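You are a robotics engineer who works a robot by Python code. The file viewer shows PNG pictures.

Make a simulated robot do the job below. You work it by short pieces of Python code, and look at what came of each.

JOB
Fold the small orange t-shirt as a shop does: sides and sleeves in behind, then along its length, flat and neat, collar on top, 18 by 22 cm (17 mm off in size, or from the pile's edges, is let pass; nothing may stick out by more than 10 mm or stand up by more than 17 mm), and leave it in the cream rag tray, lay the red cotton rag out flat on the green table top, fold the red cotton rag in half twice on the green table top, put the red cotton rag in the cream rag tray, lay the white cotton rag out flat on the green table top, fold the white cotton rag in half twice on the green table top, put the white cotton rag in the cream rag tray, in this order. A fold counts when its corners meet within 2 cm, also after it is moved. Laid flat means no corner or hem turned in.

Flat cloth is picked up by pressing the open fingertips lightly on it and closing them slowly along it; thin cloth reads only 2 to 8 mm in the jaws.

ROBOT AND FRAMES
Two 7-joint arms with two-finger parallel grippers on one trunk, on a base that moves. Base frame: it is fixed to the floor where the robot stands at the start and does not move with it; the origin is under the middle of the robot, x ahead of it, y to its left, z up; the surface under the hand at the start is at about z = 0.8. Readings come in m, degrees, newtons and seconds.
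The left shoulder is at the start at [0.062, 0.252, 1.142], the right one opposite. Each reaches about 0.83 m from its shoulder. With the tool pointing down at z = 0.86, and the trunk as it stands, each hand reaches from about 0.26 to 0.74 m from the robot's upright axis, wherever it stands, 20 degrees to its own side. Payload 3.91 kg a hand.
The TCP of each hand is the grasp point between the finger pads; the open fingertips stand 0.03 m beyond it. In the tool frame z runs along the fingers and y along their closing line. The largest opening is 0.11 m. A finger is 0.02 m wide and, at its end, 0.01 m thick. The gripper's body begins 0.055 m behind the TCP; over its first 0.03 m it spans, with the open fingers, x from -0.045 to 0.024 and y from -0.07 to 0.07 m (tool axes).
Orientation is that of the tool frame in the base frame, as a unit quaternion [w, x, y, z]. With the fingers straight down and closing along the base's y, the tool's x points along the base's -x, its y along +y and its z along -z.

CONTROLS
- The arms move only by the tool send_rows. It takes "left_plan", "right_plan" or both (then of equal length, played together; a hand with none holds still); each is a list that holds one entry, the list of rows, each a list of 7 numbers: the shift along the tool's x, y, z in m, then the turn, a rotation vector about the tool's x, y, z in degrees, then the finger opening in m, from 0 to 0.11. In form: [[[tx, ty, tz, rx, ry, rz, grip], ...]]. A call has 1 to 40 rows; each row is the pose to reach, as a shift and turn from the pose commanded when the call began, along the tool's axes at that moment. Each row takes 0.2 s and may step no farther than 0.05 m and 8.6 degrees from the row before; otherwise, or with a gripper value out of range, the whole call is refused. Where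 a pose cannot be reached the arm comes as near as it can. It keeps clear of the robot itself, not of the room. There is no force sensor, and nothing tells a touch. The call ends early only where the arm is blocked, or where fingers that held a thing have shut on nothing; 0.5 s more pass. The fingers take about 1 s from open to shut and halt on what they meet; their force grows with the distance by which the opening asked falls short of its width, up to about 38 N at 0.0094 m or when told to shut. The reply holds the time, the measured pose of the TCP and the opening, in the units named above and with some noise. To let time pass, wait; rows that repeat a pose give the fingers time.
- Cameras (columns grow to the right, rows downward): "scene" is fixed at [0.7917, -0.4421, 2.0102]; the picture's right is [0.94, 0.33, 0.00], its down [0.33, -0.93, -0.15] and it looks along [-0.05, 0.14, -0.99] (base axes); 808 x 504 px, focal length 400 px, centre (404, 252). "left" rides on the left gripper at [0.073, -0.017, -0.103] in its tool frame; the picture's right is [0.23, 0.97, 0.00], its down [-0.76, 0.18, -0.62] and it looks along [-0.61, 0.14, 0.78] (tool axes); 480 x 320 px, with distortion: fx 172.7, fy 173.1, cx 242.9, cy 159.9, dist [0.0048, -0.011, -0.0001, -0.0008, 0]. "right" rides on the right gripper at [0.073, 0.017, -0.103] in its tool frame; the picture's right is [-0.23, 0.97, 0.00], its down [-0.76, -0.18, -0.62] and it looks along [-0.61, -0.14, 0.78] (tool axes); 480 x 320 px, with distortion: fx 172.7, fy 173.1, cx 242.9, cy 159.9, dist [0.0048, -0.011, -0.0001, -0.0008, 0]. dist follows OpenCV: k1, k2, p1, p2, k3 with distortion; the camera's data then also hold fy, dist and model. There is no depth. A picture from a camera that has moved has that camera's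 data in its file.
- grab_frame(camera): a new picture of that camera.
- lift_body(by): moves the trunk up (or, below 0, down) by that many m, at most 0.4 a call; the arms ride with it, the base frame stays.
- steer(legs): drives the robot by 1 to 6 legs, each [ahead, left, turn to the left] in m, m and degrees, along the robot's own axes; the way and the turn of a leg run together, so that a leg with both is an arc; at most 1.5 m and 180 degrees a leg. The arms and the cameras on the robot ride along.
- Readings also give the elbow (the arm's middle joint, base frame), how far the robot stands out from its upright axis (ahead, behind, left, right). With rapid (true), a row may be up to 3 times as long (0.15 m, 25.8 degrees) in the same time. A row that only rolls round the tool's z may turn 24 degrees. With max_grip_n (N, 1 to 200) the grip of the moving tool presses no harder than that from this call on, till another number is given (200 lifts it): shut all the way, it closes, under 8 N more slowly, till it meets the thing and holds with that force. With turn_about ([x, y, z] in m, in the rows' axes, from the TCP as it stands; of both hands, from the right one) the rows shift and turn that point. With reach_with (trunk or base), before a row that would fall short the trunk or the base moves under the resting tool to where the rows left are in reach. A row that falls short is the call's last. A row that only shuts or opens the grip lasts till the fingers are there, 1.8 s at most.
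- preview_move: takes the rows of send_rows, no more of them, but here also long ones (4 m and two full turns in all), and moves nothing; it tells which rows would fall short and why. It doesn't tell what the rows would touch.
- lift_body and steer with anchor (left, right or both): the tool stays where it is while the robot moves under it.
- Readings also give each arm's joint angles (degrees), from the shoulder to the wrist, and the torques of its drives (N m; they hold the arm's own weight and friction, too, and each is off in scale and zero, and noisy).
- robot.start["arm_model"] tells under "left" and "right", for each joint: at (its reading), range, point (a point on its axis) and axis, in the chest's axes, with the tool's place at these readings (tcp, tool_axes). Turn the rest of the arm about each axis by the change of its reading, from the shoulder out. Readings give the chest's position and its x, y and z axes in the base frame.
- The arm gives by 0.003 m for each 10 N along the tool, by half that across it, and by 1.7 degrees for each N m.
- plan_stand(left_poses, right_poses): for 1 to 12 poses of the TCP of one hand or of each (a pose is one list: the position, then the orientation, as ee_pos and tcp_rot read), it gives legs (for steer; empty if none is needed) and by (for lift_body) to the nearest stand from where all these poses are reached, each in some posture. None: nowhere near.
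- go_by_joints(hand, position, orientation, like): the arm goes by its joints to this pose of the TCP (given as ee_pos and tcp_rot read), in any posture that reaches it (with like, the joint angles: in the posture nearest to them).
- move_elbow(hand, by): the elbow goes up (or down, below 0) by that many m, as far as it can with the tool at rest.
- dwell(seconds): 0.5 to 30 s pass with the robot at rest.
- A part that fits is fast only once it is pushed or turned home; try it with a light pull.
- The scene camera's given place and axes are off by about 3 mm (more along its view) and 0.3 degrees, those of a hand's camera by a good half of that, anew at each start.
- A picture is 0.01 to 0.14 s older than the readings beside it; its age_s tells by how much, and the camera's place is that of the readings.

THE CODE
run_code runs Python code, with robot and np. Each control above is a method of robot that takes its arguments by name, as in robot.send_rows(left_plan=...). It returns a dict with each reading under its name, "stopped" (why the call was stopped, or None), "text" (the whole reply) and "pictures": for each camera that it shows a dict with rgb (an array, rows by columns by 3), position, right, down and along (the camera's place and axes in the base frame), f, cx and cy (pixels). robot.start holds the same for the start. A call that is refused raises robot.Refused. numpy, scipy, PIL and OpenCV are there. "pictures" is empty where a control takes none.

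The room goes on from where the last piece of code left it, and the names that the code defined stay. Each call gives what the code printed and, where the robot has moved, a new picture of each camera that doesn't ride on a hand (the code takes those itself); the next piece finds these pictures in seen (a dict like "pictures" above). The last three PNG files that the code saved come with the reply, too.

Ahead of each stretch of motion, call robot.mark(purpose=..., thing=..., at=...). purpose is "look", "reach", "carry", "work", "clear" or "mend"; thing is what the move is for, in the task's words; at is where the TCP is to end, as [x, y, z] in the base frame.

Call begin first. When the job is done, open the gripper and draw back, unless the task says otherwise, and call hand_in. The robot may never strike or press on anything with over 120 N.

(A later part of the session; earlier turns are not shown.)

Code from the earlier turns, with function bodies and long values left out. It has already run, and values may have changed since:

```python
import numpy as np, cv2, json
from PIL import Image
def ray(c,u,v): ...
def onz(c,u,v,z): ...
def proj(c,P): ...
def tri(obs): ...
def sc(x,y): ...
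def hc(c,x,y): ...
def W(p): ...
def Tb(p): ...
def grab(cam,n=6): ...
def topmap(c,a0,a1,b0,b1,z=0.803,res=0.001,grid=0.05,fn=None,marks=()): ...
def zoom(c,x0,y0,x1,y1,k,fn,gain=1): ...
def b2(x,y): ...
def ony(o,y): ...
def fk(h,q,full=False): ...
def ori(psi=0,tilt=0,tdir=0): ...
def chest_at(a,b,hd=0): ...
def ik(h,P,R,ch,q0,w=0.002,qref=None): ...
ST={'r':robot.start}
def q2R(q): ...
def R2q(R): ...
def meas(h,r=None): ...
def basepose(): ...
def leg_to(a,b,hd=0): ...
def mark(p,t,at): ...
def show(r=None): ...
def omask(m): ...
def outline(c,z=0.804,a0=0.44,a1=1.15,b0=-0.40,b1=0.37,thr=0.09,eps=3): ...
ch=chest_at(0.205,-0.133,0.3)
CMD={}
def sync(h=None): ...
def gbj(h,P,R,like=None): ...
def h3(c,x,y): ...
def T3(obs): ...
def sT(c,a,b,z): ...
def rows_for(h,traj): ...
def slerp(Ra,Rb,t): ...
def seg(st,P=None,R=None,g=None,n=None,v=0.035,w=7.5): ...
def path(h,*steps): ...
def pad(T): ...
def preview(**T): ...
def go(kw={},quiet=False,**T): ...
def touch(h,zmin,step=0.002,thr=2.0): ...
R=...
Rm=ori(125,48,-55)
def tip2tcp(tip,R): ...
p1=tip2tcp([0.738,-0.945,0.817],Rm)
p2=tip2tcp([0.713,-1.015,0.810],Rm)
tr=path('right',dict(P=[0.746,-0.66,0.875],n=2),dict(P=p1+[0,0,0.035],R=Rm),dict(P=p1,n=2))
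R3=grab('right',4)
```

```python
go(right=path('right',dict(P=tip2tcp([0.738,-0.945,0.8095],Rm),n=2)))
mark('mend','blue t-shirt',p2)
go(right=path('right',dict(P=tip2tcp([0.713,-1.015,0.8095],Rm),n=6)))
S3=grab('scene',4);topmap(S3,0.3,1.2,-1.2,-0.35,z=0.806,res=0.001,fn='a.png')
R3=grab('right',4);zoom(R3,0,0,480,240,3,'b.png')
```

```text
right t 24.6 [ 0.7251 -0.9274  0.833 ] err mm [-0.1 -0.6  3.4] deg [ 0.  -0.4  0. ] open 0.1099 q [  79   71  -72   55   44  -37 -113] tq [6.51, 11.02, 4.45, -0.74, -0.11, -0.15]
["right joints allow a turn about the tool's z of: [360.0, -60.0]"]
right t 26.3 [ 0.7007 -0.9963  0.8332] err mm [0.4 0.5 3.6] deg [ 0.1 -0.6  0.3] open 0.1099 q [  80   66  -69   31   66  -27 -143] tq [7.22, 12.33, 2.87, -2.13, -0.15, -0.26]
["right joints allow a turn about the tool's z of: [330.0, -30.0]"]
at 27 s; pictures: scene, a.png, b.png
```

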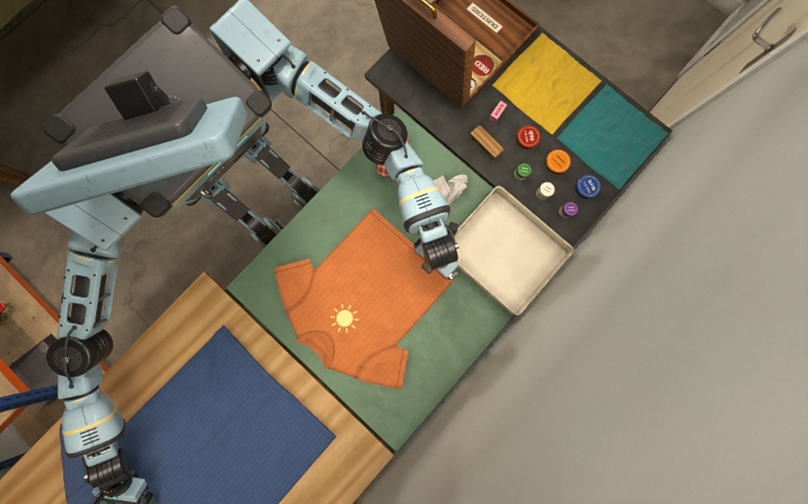

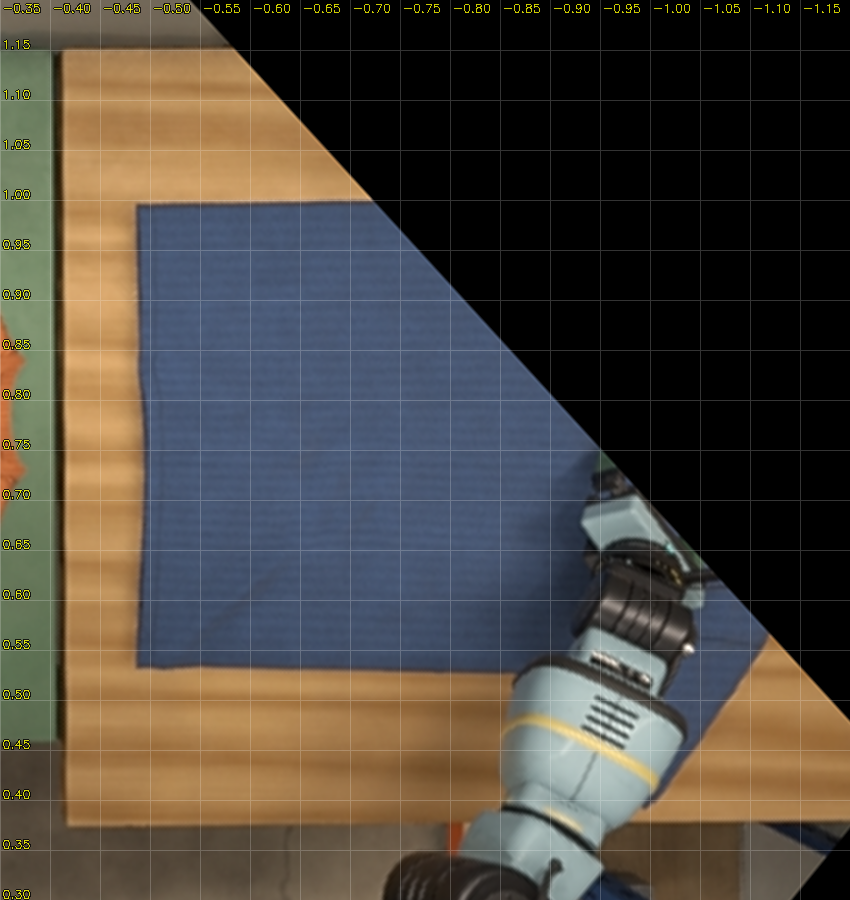

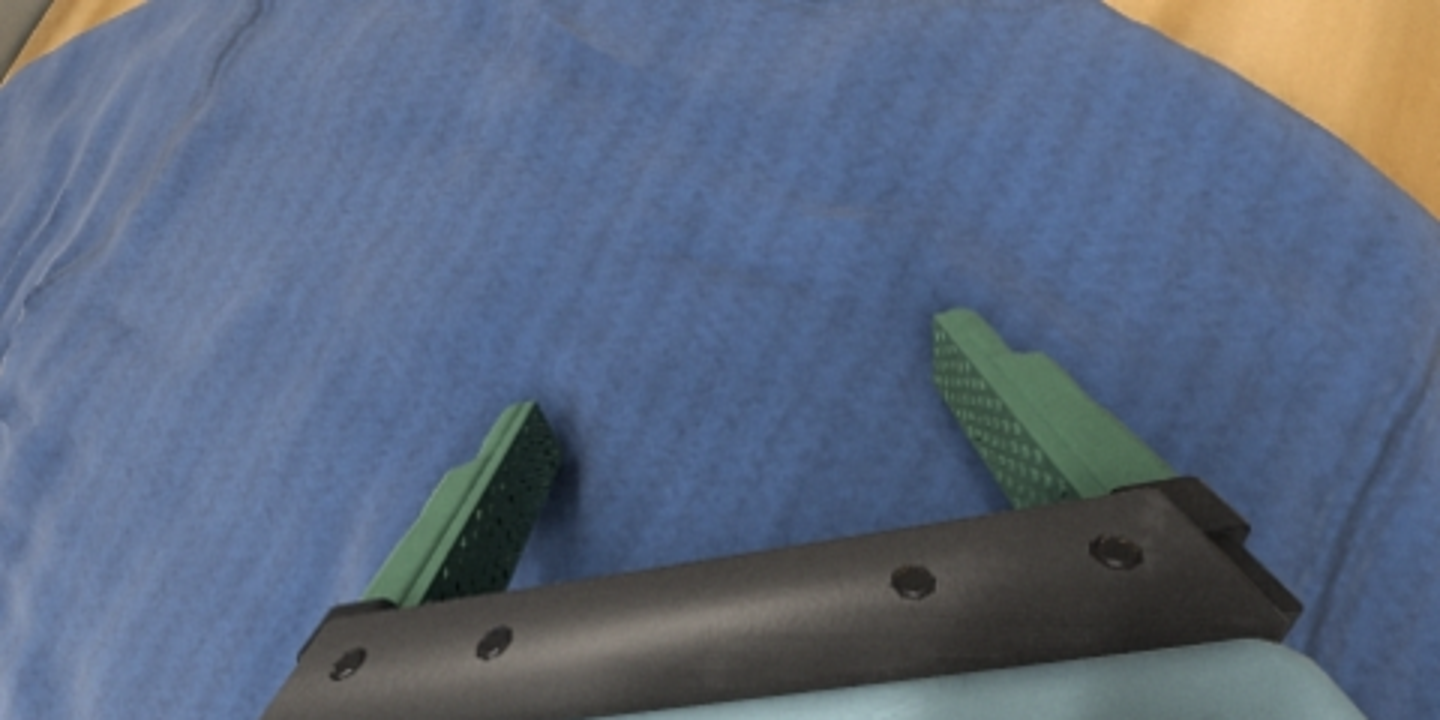

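```python
mark('clear','blue t-shirt',[0.72,-0.96,0.89])
go(right=path('right',dict(P=[0.71,-0.97,0.885],n=2)),quiet=True)
mark('reach','small orange t-shirt',[0.878,-0.343,0.85])
tr=path('right',dict(P=[0.86,-0.40,0.895],R=ori(90),g=0.04,v=0.045),dict(P=[0.878,-0.343,0.875],n=2),dict(P=[0.878,-0.343,0.85],n=1))
tl=[CMD['left']]*(len(tr)-6)+path('left',dict(P=[0.881,0.050,0.85],g=0.04,n=6))
go(left=tl,right=tr)
def look(n=6,z=0.805,span=0.13,hands=('left','right'),fn='a.png',res=0.0005):
    ims=[];out={}
    for h in hands:
        c=grab(h,n);out[h]=c;p=CMD[h][0]+0.03*CMD[h][1][:,2]
        topmap(c,p[0]-span,p[0]+span,p[1]-span,p[1]+span,z=z,res=res,grid=0.02,fn='t.png',marks=[p]);ims.append(np.array(Image.open('t.png'))[:int(2*span/res),:int(2*span/res)])
    Image.fromarray(np.hstack(ims)).save(fn); return out
def both(fn='b.png',n=5,hands=('left','right'),k=2):
    cs={h:grab(h,n) for h in hands}
    Image.fromarray(np.vstack([c['rgb'][:230] for c in cs.values()])).resize((480*k,230*k*len(hands)),Image.BICUBIC).save(fn); return cs
look();both();
```

```text
["right joints allow a turn about the tool's z of: [360.0, -40.0]"]
left t 32.6 [0.8811 0.0498 0.8505] err mm [ 0.1 -0.2  0.5] deg [ 0.1  0.1 -0.2] open 0.0401 q [101  10 -71  36  68 -88 -67] tq [23.75, 1.18, 4.24, 2.98, -0.06, 0.01]
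right t 32.6 [ 0.8783 -0.344   0.8497] err mm [ 0.3 -1.  -0.3] deg [ 0.1 -0.1 -0.1] open 0.0401 q [ 98  14 -64  41  63 -90 -67] tq [17.67, 0.6, 4.32, 2.27, 0.03, -0.04]
["left joints allow a turn about the tool's z of: [100.0, -240.0]", "right joints allow a turn about the tool's z of: [250.0, -100.0]"]
at 33 s; pictures: scene, t.png, a.png, b.png
```

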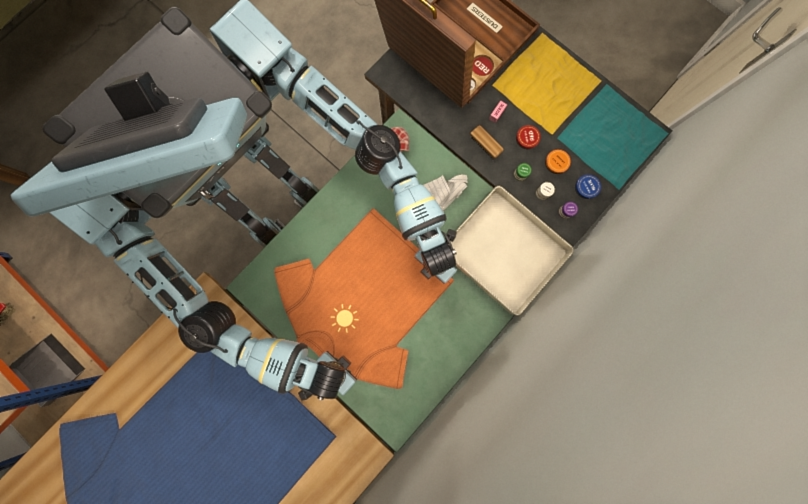

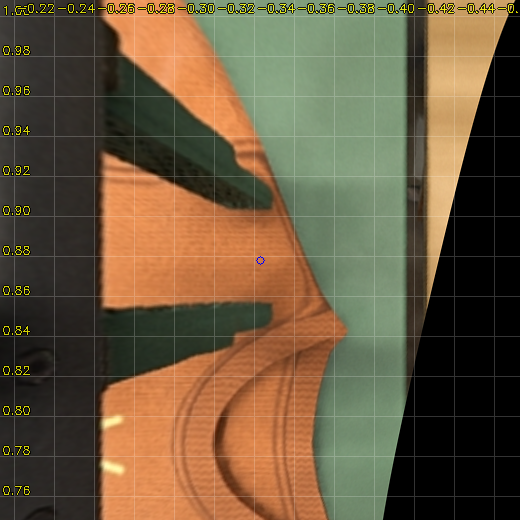

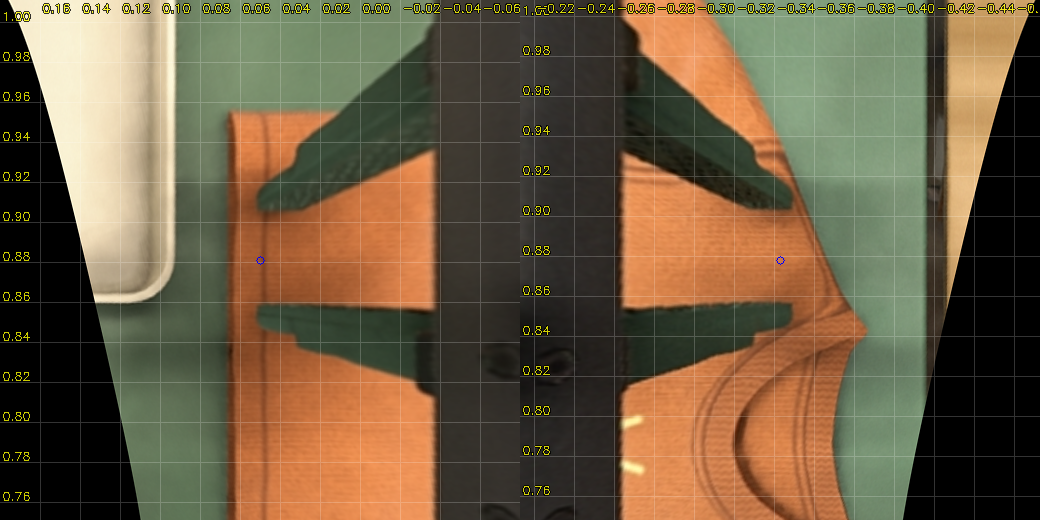

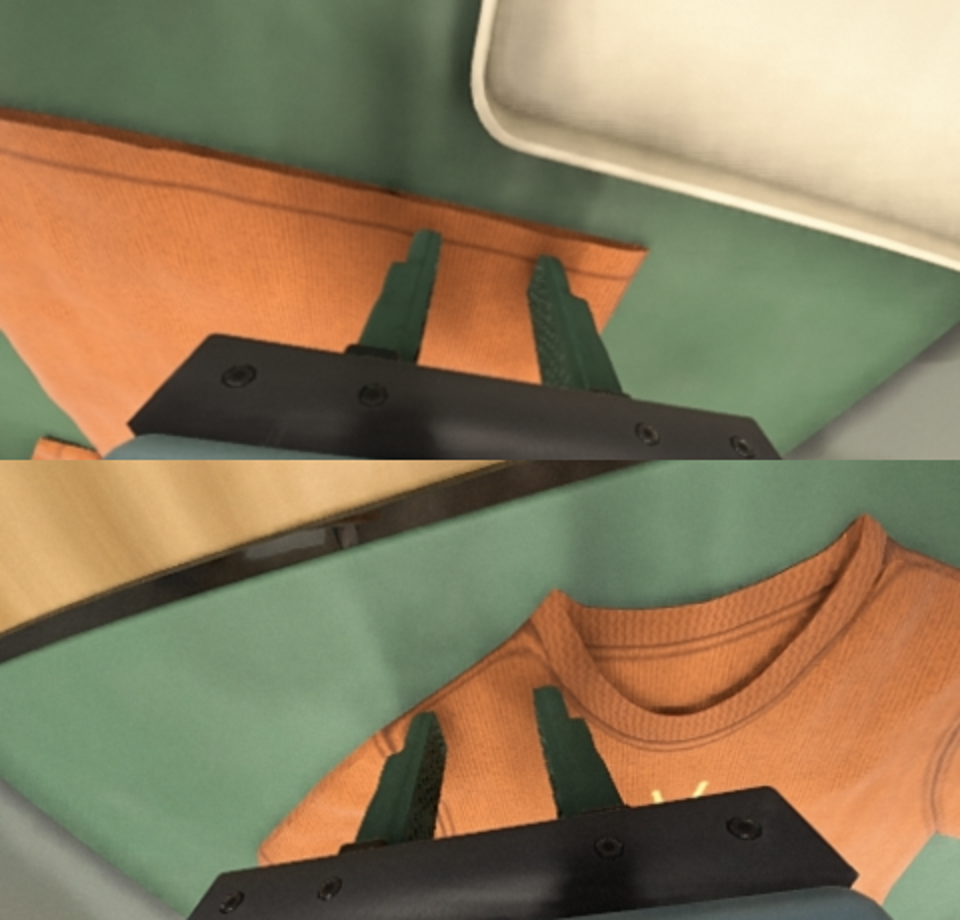

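```python
go(left=path('left',dict(P=[0.881,0.051,0.831],n=3)),right=path('right',dict(P=[0.878,-0.342,0.831],n=3)))
```

```text
left t 33.7 [0.8808 0.0503 0.8352] err mm [-0.2 -0.7  4.2] deg [ 0.1 -0.1 -0.2] open 0.0401 q [100   9 -71  33  67 -86 -68] tq [19.03, 0.12, 2.95, 2.35, 0.0, 0.06]
right t 33.7 [ 0.8784 -0.3428  0.835 ] err mm [ 0.4 -0.8  4. ] deg [ 0.2 -0.1 -0.1] open 0.0401 q [ 97  13 -64  39  62 -88 -68] tq [14.47, -0.21, 3.2, 1.24, 0.04, -0.04]
["left joints allow a turn about the tool's z of: [100.0, -240.0]", "right joints allow a turn about the tool's z of: [250.0, -100.0]"]
at 34 s; pictures: scene
```

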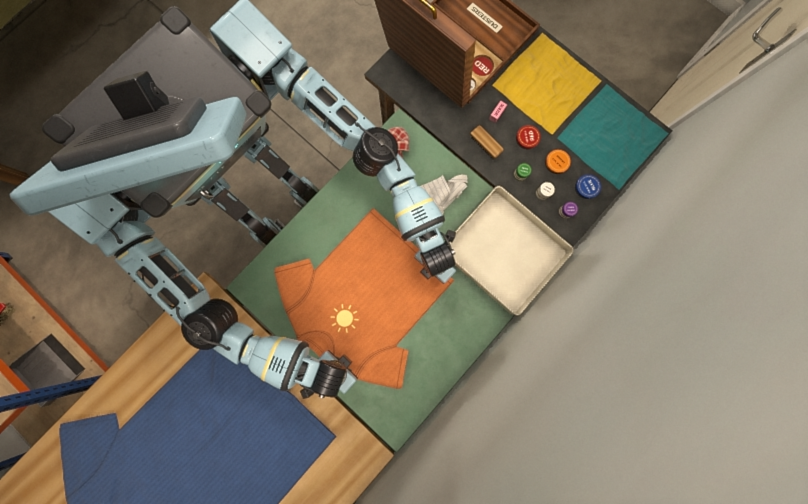

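```python
def shut(h,step=0.005):
    g=CMD[h][2]; n=int(round(g/step)); return path(h,dict(g=0.0,n=n),dict(n=1))
go(left=shut('left'),right=shut('right'))
cs=both(k=3)
```

```text
STOPPED stopped in row 7 (left hand): the held thing left the tool; the commanded pose is now the measured one
time: 43.0
left_ee_pos: [0.8306, -0.2999, 0.8359]
left_tcp_rot: [0.001, 0.835, 0.55, 0.003]
left_opening: 0.0055
left_joint angles: [100.2, 9.0, -70.4, 34.0, 66.9, -85.8, -67.3]
left_joint torques: [22.26, 1.23, 3.23, 2.93, -0.1, -0.06, 0.0]
left_elbow: [0.597, -0.1002, 1.0589]
right_ee_pos: [0.674, -0.659, 0.8356]
right_tcp_rot: [0.003, -0.552, 0.834, -0.004]
right_opening: 0.0055
right_joint angles: [97.2, 13.4, -64.0, 40.1, 61.8, -88.4, -67.2]
right_joint torques: [16.84, 0.62, 4.16, 1.93, -0.09, -0.18, -0.09]
right_elbow: [0.3661, -0.631, 1.0459]
left joints allow a turn about the tool's z of: [100.0, -240.0]
right joints allow a turn about the tool's z of: [250.0, -100.0]
trunk travel left (down, up): [-0.405, 0.11]
robot x, y, heading: [0.1361, -0.2031, -22.8]
stands out: [0.73, 0.29, 0.35, 0.38]
chest position: [0.1756, -0.2224, 1.1503]
chest axes: [[0.8261, -0.3476, -0.4435], [0.3878, 0.9217, 0.0], [0.4087, -0.172, 0.8963]]
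stopped in row 7 (left hand): the held thing left the tool; the commanded pose is now the measured one
at 43 s; pictures: scene, b.png
```

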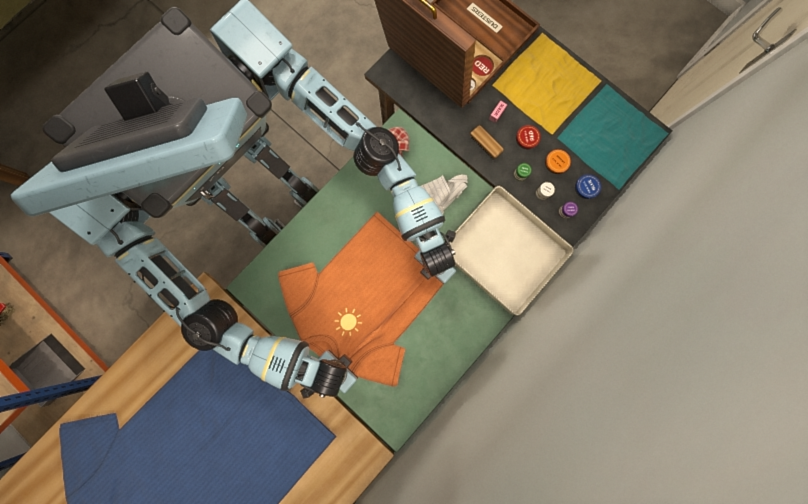

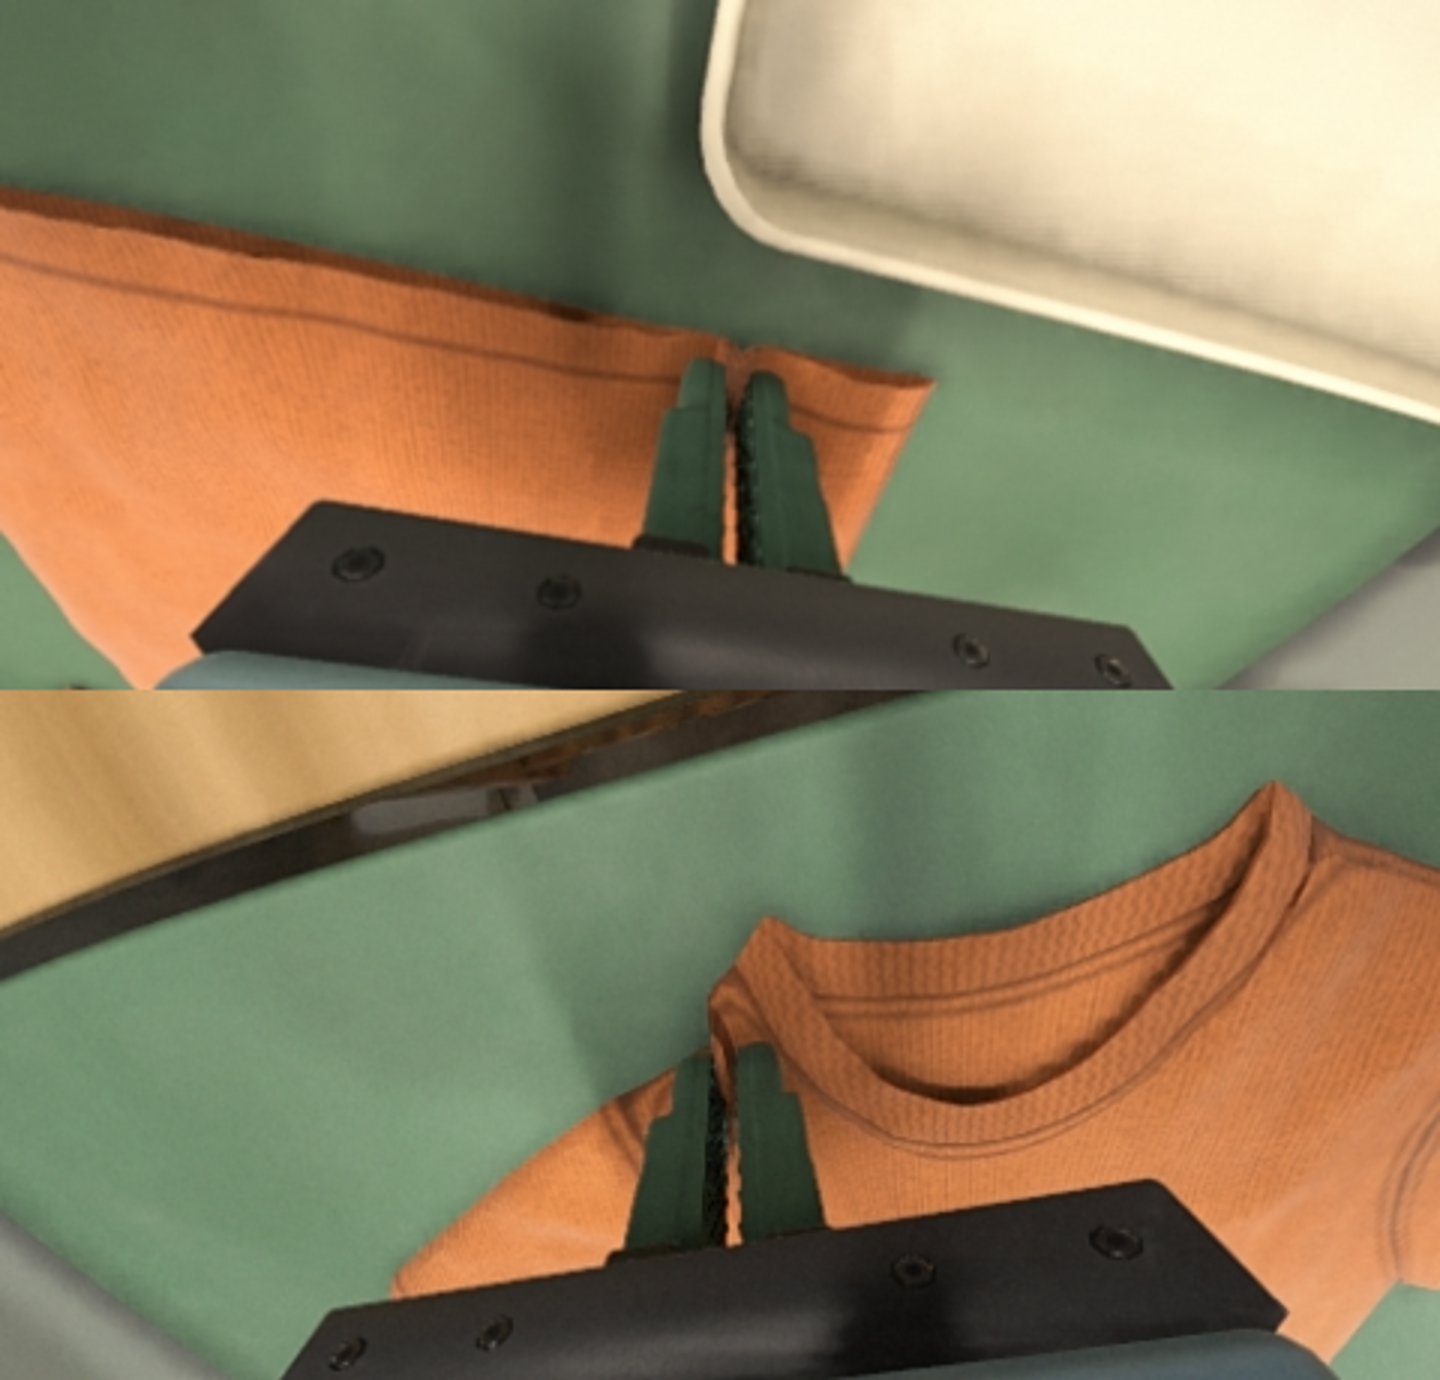

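```python
go(left=path('left',dict(g=0.0,n=1)),right=path('right',dict(g=0.0,n=1)))
mark('work','small orange t-shirt',[0.88,0.05,1.22])
go(left=path('left',dict(P=[0.876,0.051,0.875],n=3)),right=path('right',dict(P=[0.874,-0.342,0.875],n=3)))
cs=both(k=3)
```

```text
left t 48.2 [0.8815 0.0502 0.8358] err mm [-0.2  0.1 -0.1] deg [0. 0. 0.] open 0.0055 q [100   9 -70  34  67 -86 -67] tq [22.06, 0.97, 3.31, 2.74, -0.04, -0.11]
right t 48.2 [ 0.8784 -0.3417  0.8355] err mm [-0.1  0.1 -0.1] deg [0.1 0.1 0. ] open 0.0034 q [ 97  14 -64  40  62 -88 -67] tq [16.93, 0.73, 3.86, 1.47, -0.07, -0.11]
["left joints allow a turn about the tool's z of: [100.0, -240.0]", "right joints allow a turn about the tool's z of: [250.0, -100.0]"]
left t 49.2 [0.8762 0.0508 0.8742] err mm [ 0.2 -0.2 -0.8] deg [0. 0. 0.] open 0.0053 q [102  13 -69  42  67 -91 -63] tq [23.94, 0.67, 4.91, 2.69, -0.13, -0.06]
right t 49.2 [ 0.8738 -0.3423  0.8746] err mm [-0.2 -0.3 -0.4] deg [-0.  -0.   0.2] open 0.0034 q [ 99  16 -63  47  62 -94 -64] tq [17.77, 0.46, 4.87, 1.73, -0.08, -0.12]
["left joints allow a turn about the tool's z of: [110.0, -240.0]", "right joints allow a turn about the tool's z of: [250.0, -110.0]"]
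at 49 s; pictures: scene, b.png
```

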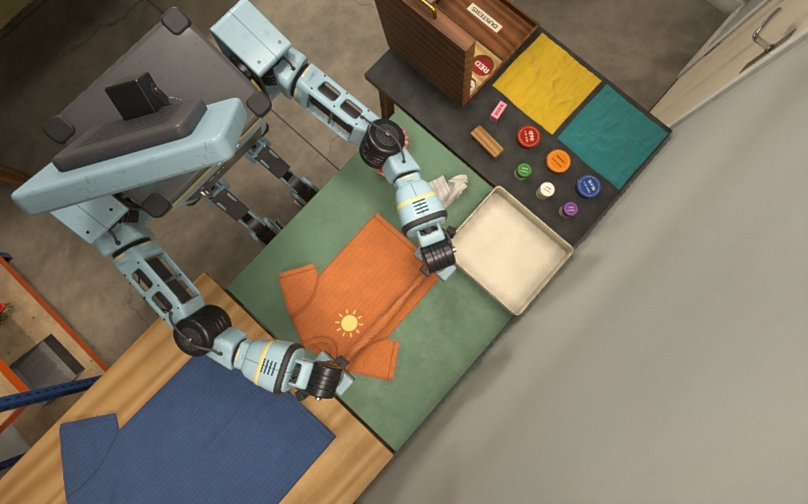

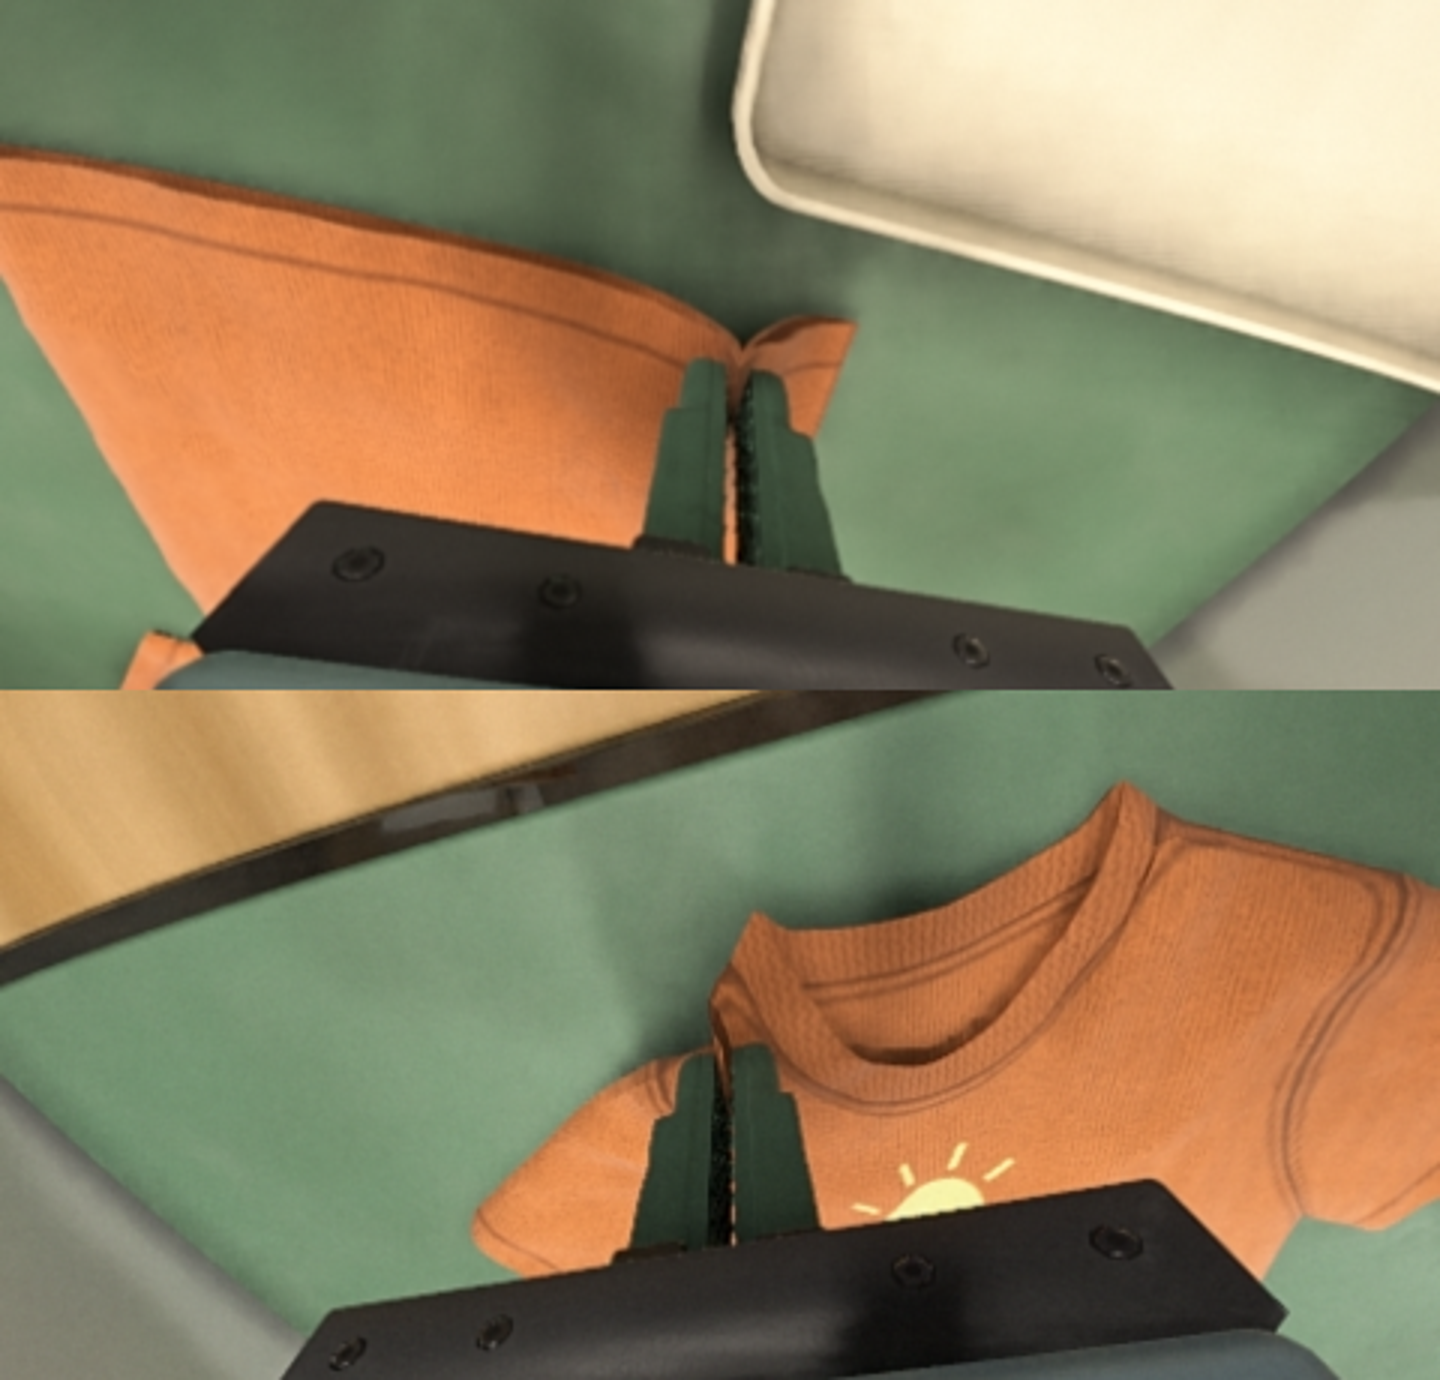

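```python
from scipy.interpolate import PchipInterpolator
def tipof(h): return CMD[h][0]+0.03*CMD[h][1][:,2]
def curve(h,pts,n,Rs=None,g=None,ease=True):
    # smooth path of the fingertip through pts; Rs: orientations at these points
    P=np.vstack([tipof(h),np.array(pts,float)]); s=np.r_[0,np.cumsum(np.linalg.norm(np.diff(P,axis=0),axis=1))+1e-6]; s/=s[-1]
    return curve_s(h,P,s,n,Rs,g,ease)
def curve_s(h,P,s,n,Rs=None,g=None,ease=True):
    f=PchipInterpolator(s,P); t=np.arange(1,n+1)/n
    if ease: t=0.5*t+0.5*(1-np.cos(np.pi*t))/2
    RR=[CMD[h][1]]+(list(Rs) if Rs is not None else [CMD[h][1]]*(len(P)-1)); g0=CMD[h][2]; out=[]
    for x in t:
        i=min(np.searchsorted(s,x-1e-9)-1,len(s)-2); i=max(i,0); R=slerp(RR[i],RR[i+1],(x-s[i])/(s[i+1]-s[i]))
        out.append([f(x)-0.03*R[:,2],R,g0 if g is None else g0+(g-g0)*min(1,x*1.2)])
    return out
bL,bR=0.052,-0.343
tl=curve('left',[[0.875,bL,1.0],[0.925,bL,1.165]],14,[ori(-90,12),ori(-90,32)])
tr=curve('right',[[0.875,bR,1.0],[0.925,bR,1.165]],14,[ori(90,12),ori(90,32)])
preview(left=tl,right=tr)
mark('work','small orange t-shirt',tl[-1][0])
go(left=tl,right=tr)
cs=both(k=2)
```

```text
every row is in reach
left t 52.9 [0.9102 0.0525 1.1898] err mm [ 1.1  0.5 -0.6] deg [ 0.  -0.1  0.3] open 0.005 q [124  19 -62  59  60 -94 -56] tq [22.33, 1.69, 5.56, 2.28, -0.51, 0.38]
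right t 52.9 [ 0.9107 -0.343   1.1899] err mm [ 1.6 -0.  -0.5] deg [0.1 0.  0.3] open 0.0034 q [121  20 -55  61  56 -97 -60] tq [17.02, 0.8, 5.47, 1.37, -0.41, 0.49]
["left joints allow a turn about the tool's z of: [120.0, -270.0]", "right joints allow a turn about the tool's z of: [270.0, -110.0]"]
at 53 s; pictures: scene, b.png
```

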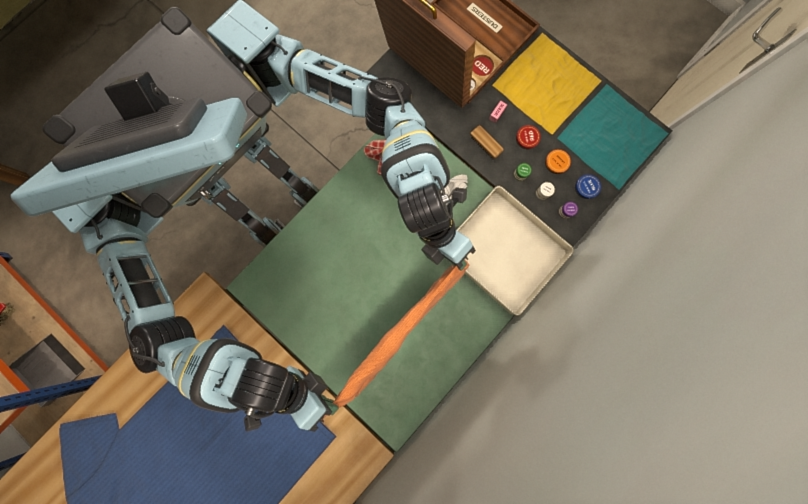

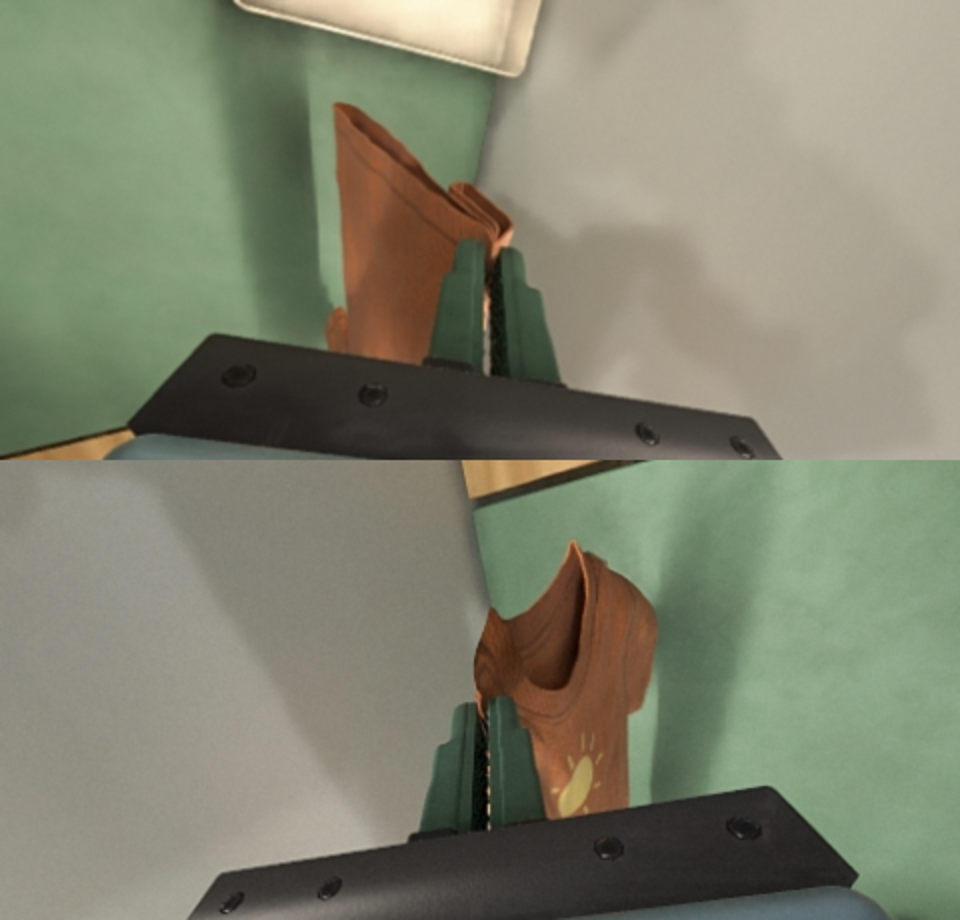

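```python
pts=[[0.865,1.13],[0.76,1.045],[0.665,0.945]]
tl=curve('left',[[a,bL,z] for a,z in pts],15,[ori(-90,t) for t in(30,25,18)])
tr=curve('right',[[a,bR,z] for a,z in pts],15,[ori(90,t) for t in(30,25,18)])
mark('work','small orange t-shirt',[0.545,bL,0.845])
go(left=tl,right=tr)
cs=both(k=2)
def smap(a0=0.44,a1=1.0,b0=-0.42,b1=0.16,z=0.805,res=0.0006,fn='a.png',n=6,marks=()):
    c=grab('scene',n); topmap(c,a0,a1,b0,b1,z=z,res=res,fn=fn,marks=marks); return c
S=smap()
```

```text
left t 56.6 [0.6559 0.0521 0.9723] err mm [ 0.2  0.1 -1.2] deg [-0.2  0.   0.2] open 0.005 q [ 100   46  -68  128   68 -100  -15] tq [15.75, 1.95, 7.3, 0.76, -0.23, -0.08]
right t 56.6 [ 0.6565 -0.3434  0.9729] err mm [ 0.7 -0.4 -0.6] deg [-0.   0.2  0.1] open 0.0034 q [  96   50  -64  128   68 -101  -19] tq [11.42, 2.19, 7.15, -0.11, -0.17, -0.03]
["left joints allow a turn about the tool's z of: [160.0, -190.0]", "right joints allow a turn about the tool's z of: [190.0, -160.0]"]
at 57 s; pictures: scene, b.png, a.png
```

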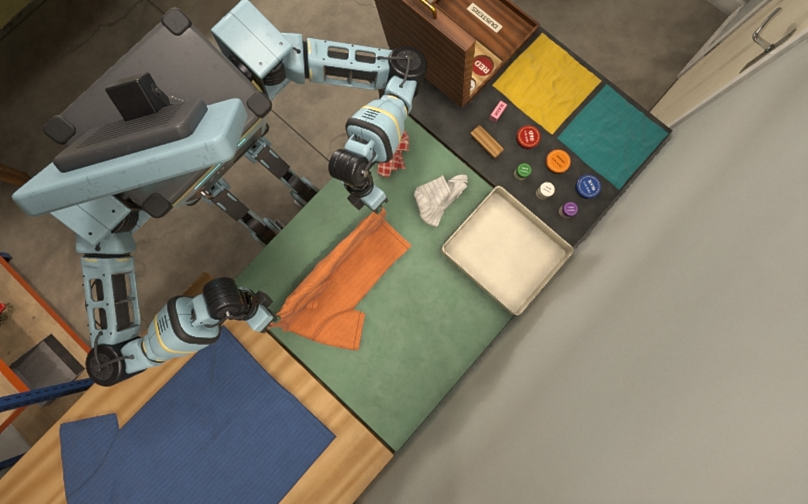

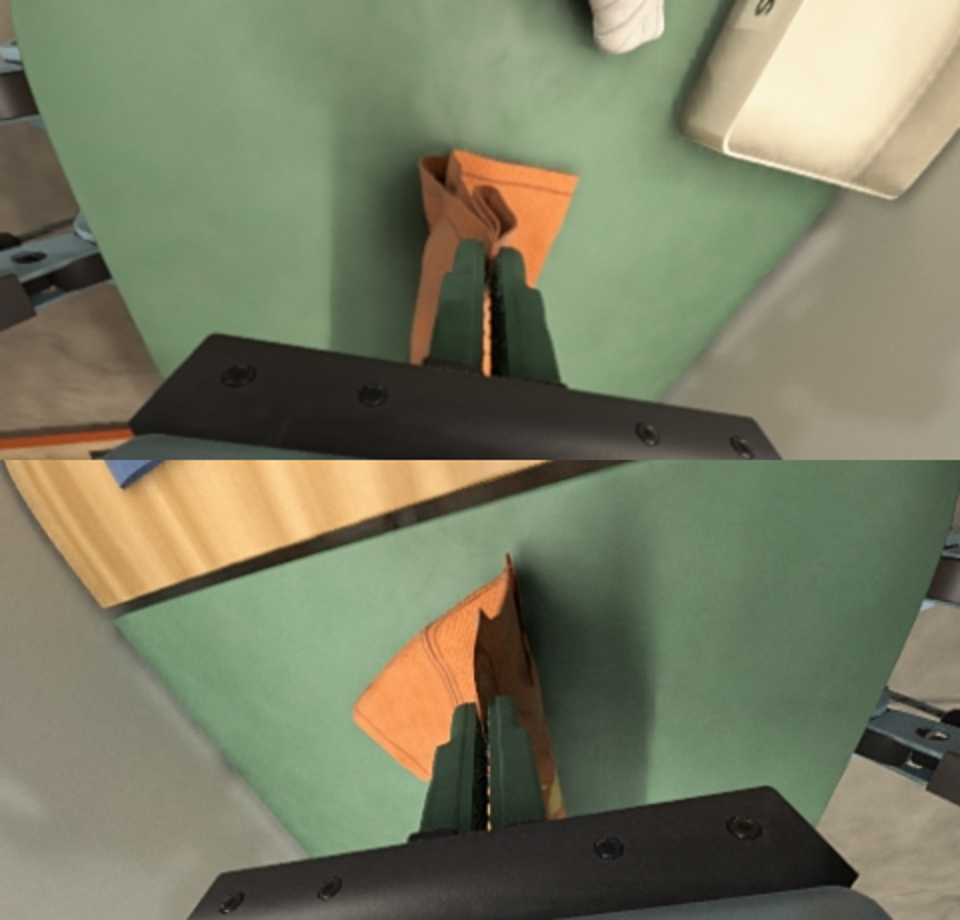

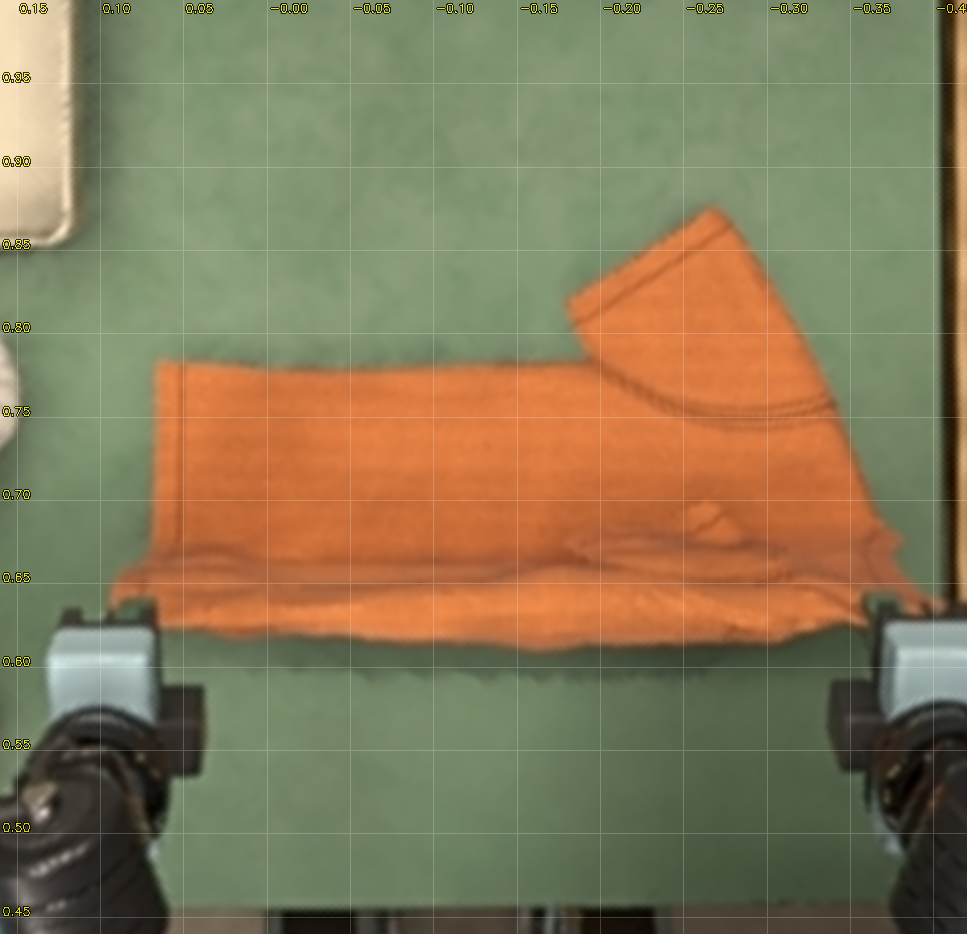

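```python
pts=[[0.605,0.90],[0.56,0.85],[0.535,0.817]]
tl=curve('left',[[a,bL,z] for a,z in pts],12,[ori(-90,t) for t in(12,7,4)])
tr=curve('right',[[a,bR,z] for a,z in pts],12,[ori(90,t) for t in(12,7,4)])
preview(left=tl,right=tr)
go(left=tl,right=tr)
cs=both(k=2);S=smap()
```

```text
every row is in reach
left t 60.5 [0.5332 0.0513 0.8462] err mm [ 0.3 -0.7 -0.7] deg [-0.   0.   0.2] open 0.0034 q [ 84  50 -79 139  61 -95  -5] tq [11.67, 3.42, 5.38, 3.7, -0.13, -0.02]
right t 60.5 [ 0.5335 -0.3436  0.8466] err mm [ 0.6 -0.6 -0.3] deg [ 0.1 -0.   0.2] open 0.0034 q [ 80  55 -75 140  61 -95  -9] tq [8.33, 3.49, 5.52, 1.96, 0.04, -0.19]
["left joints allow a turn about the tool's z of: [170.0, -190.0]", "right joints allow a turn about the tool's z of: [190.0, -170.0]"]
at 60 s; pictures: scene, b.png, a.png
```

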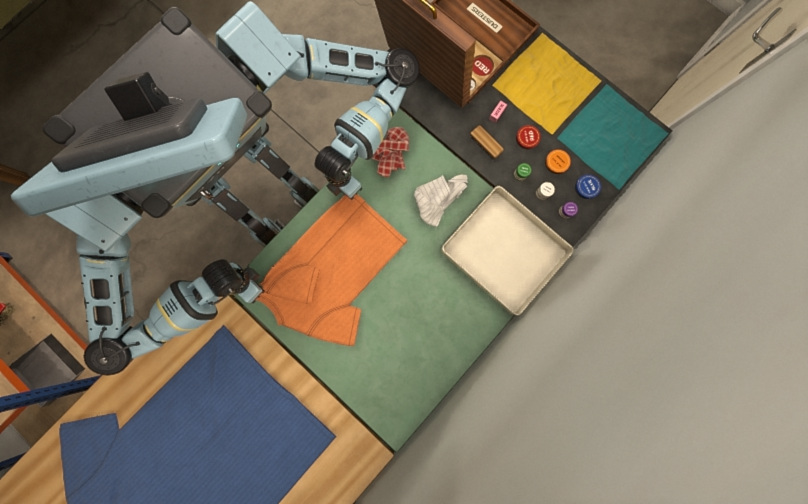

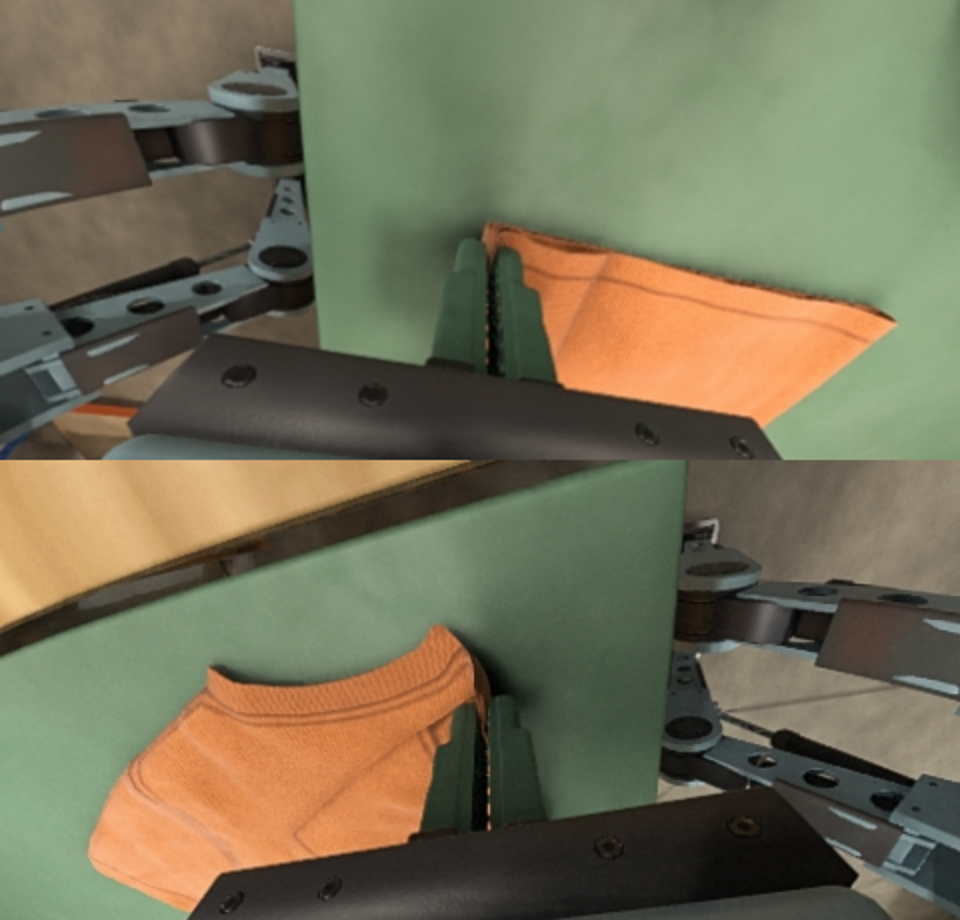

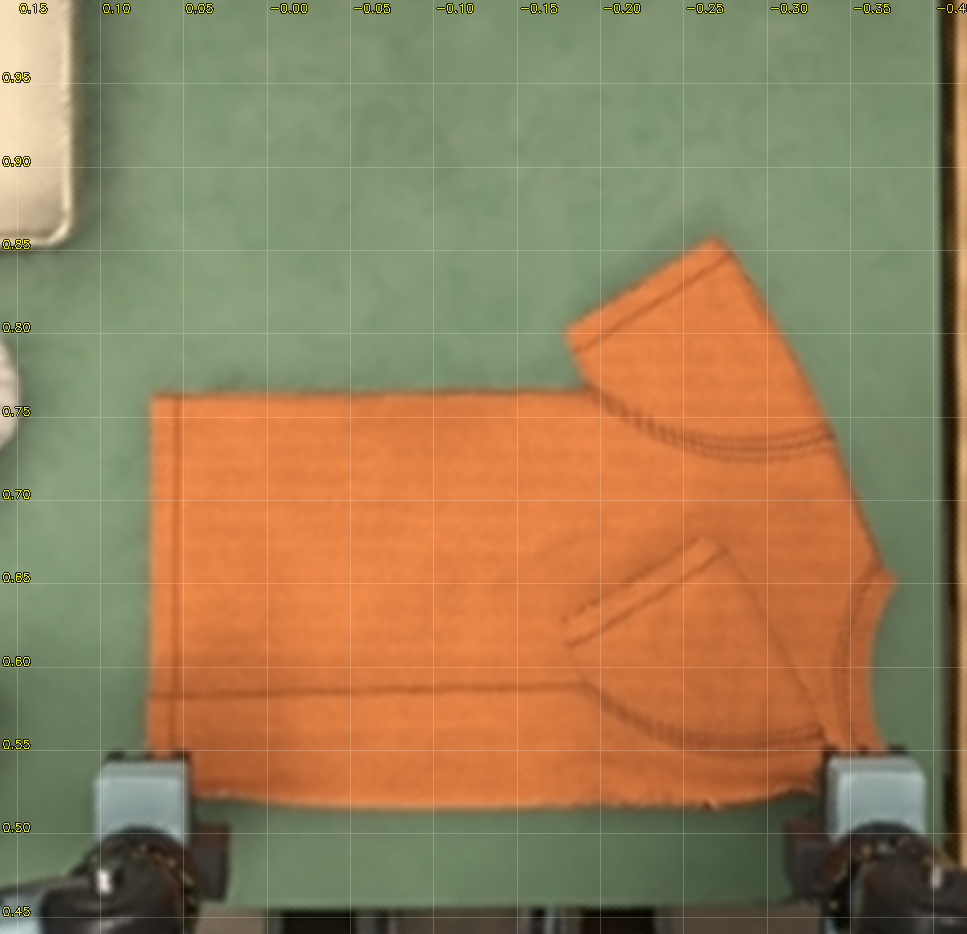

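```python
mark('clear','small orange t-shirt',[0.525,bL,0.89])
tl=path('left',dict(P=CMD['left'][0]+[-0.011,0,0.001],g=0.028,n=3),dict(P=CMD['left'][0]+[-0.013,0,0.012],n=1),dict(P=CMD['left'][0]+[-0.012,0,0.05],n=2))
tr=path('right',dict(P=CMD['right'][0]+[-0.011,0,0.001],g=0.028,n=3),dict(P=CMD['right'][0]+[-0.013,0,0.012],n=1),dict(P=CMD['right'][0]+[-0.012,0,0.05],n=2))
go(left=tl,right=tr,quiet=True)
mark('reach','small orange t-shirt',[0.76,0.047,0.855])
tl=curve('left',[[0.66,0.05,0.875],[0.76,0.047,0.828]],11,[ori(-90),ori(-90)],g=0.03)
tr=curve('right',[[0.70,-0.30,0.875],[0.847,-0.274,0.828]],11,[ori(90),ori(90)],g=0.036)
go(left=tl,right=tr)
look();S=smap(fn='b.png')
```

```text
['right hand out of reach, approached as far as the arm can: row 6 (row 6: joint 4 at its end (1 is at the shoulder); short by 0.018 m and 0.0 degrees)', "left joints allow a turn about the tool's z of: [170.0, -180.0]", "right joints allow a turn about the tool's z of: [180.0, -170.0]"]
left t 65.0 [0.7604 0.0463 0.8568] err mm [ 0.4 -0.7 -1.2] deg [-0.   0.2  0. ] open 0.0312 q [ 96  32 -75  86  72 -92 -39] tq [19.38, 2.36, 7.65, 2.41, -0.13, 0.07]
right t 65.0 [ 0.8482 -0.2747  0.8377] err mm [  1.2  -0.7 -20.3] deg [0.1 0.4 0. ] open 0.035 q [ 98  13 -72  51  68 -89 -54] tq [17.05, 0.21, 5.32, 1.78, -0.07, 0.04]
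["left joints allow a turn about the tool's z of: [130.0, -220.0]", "right joints allow a turn about the tool's z of: [230.0, -120.0]"]
at 65 s; pictures: scene, t.png, a.png, b.png
```

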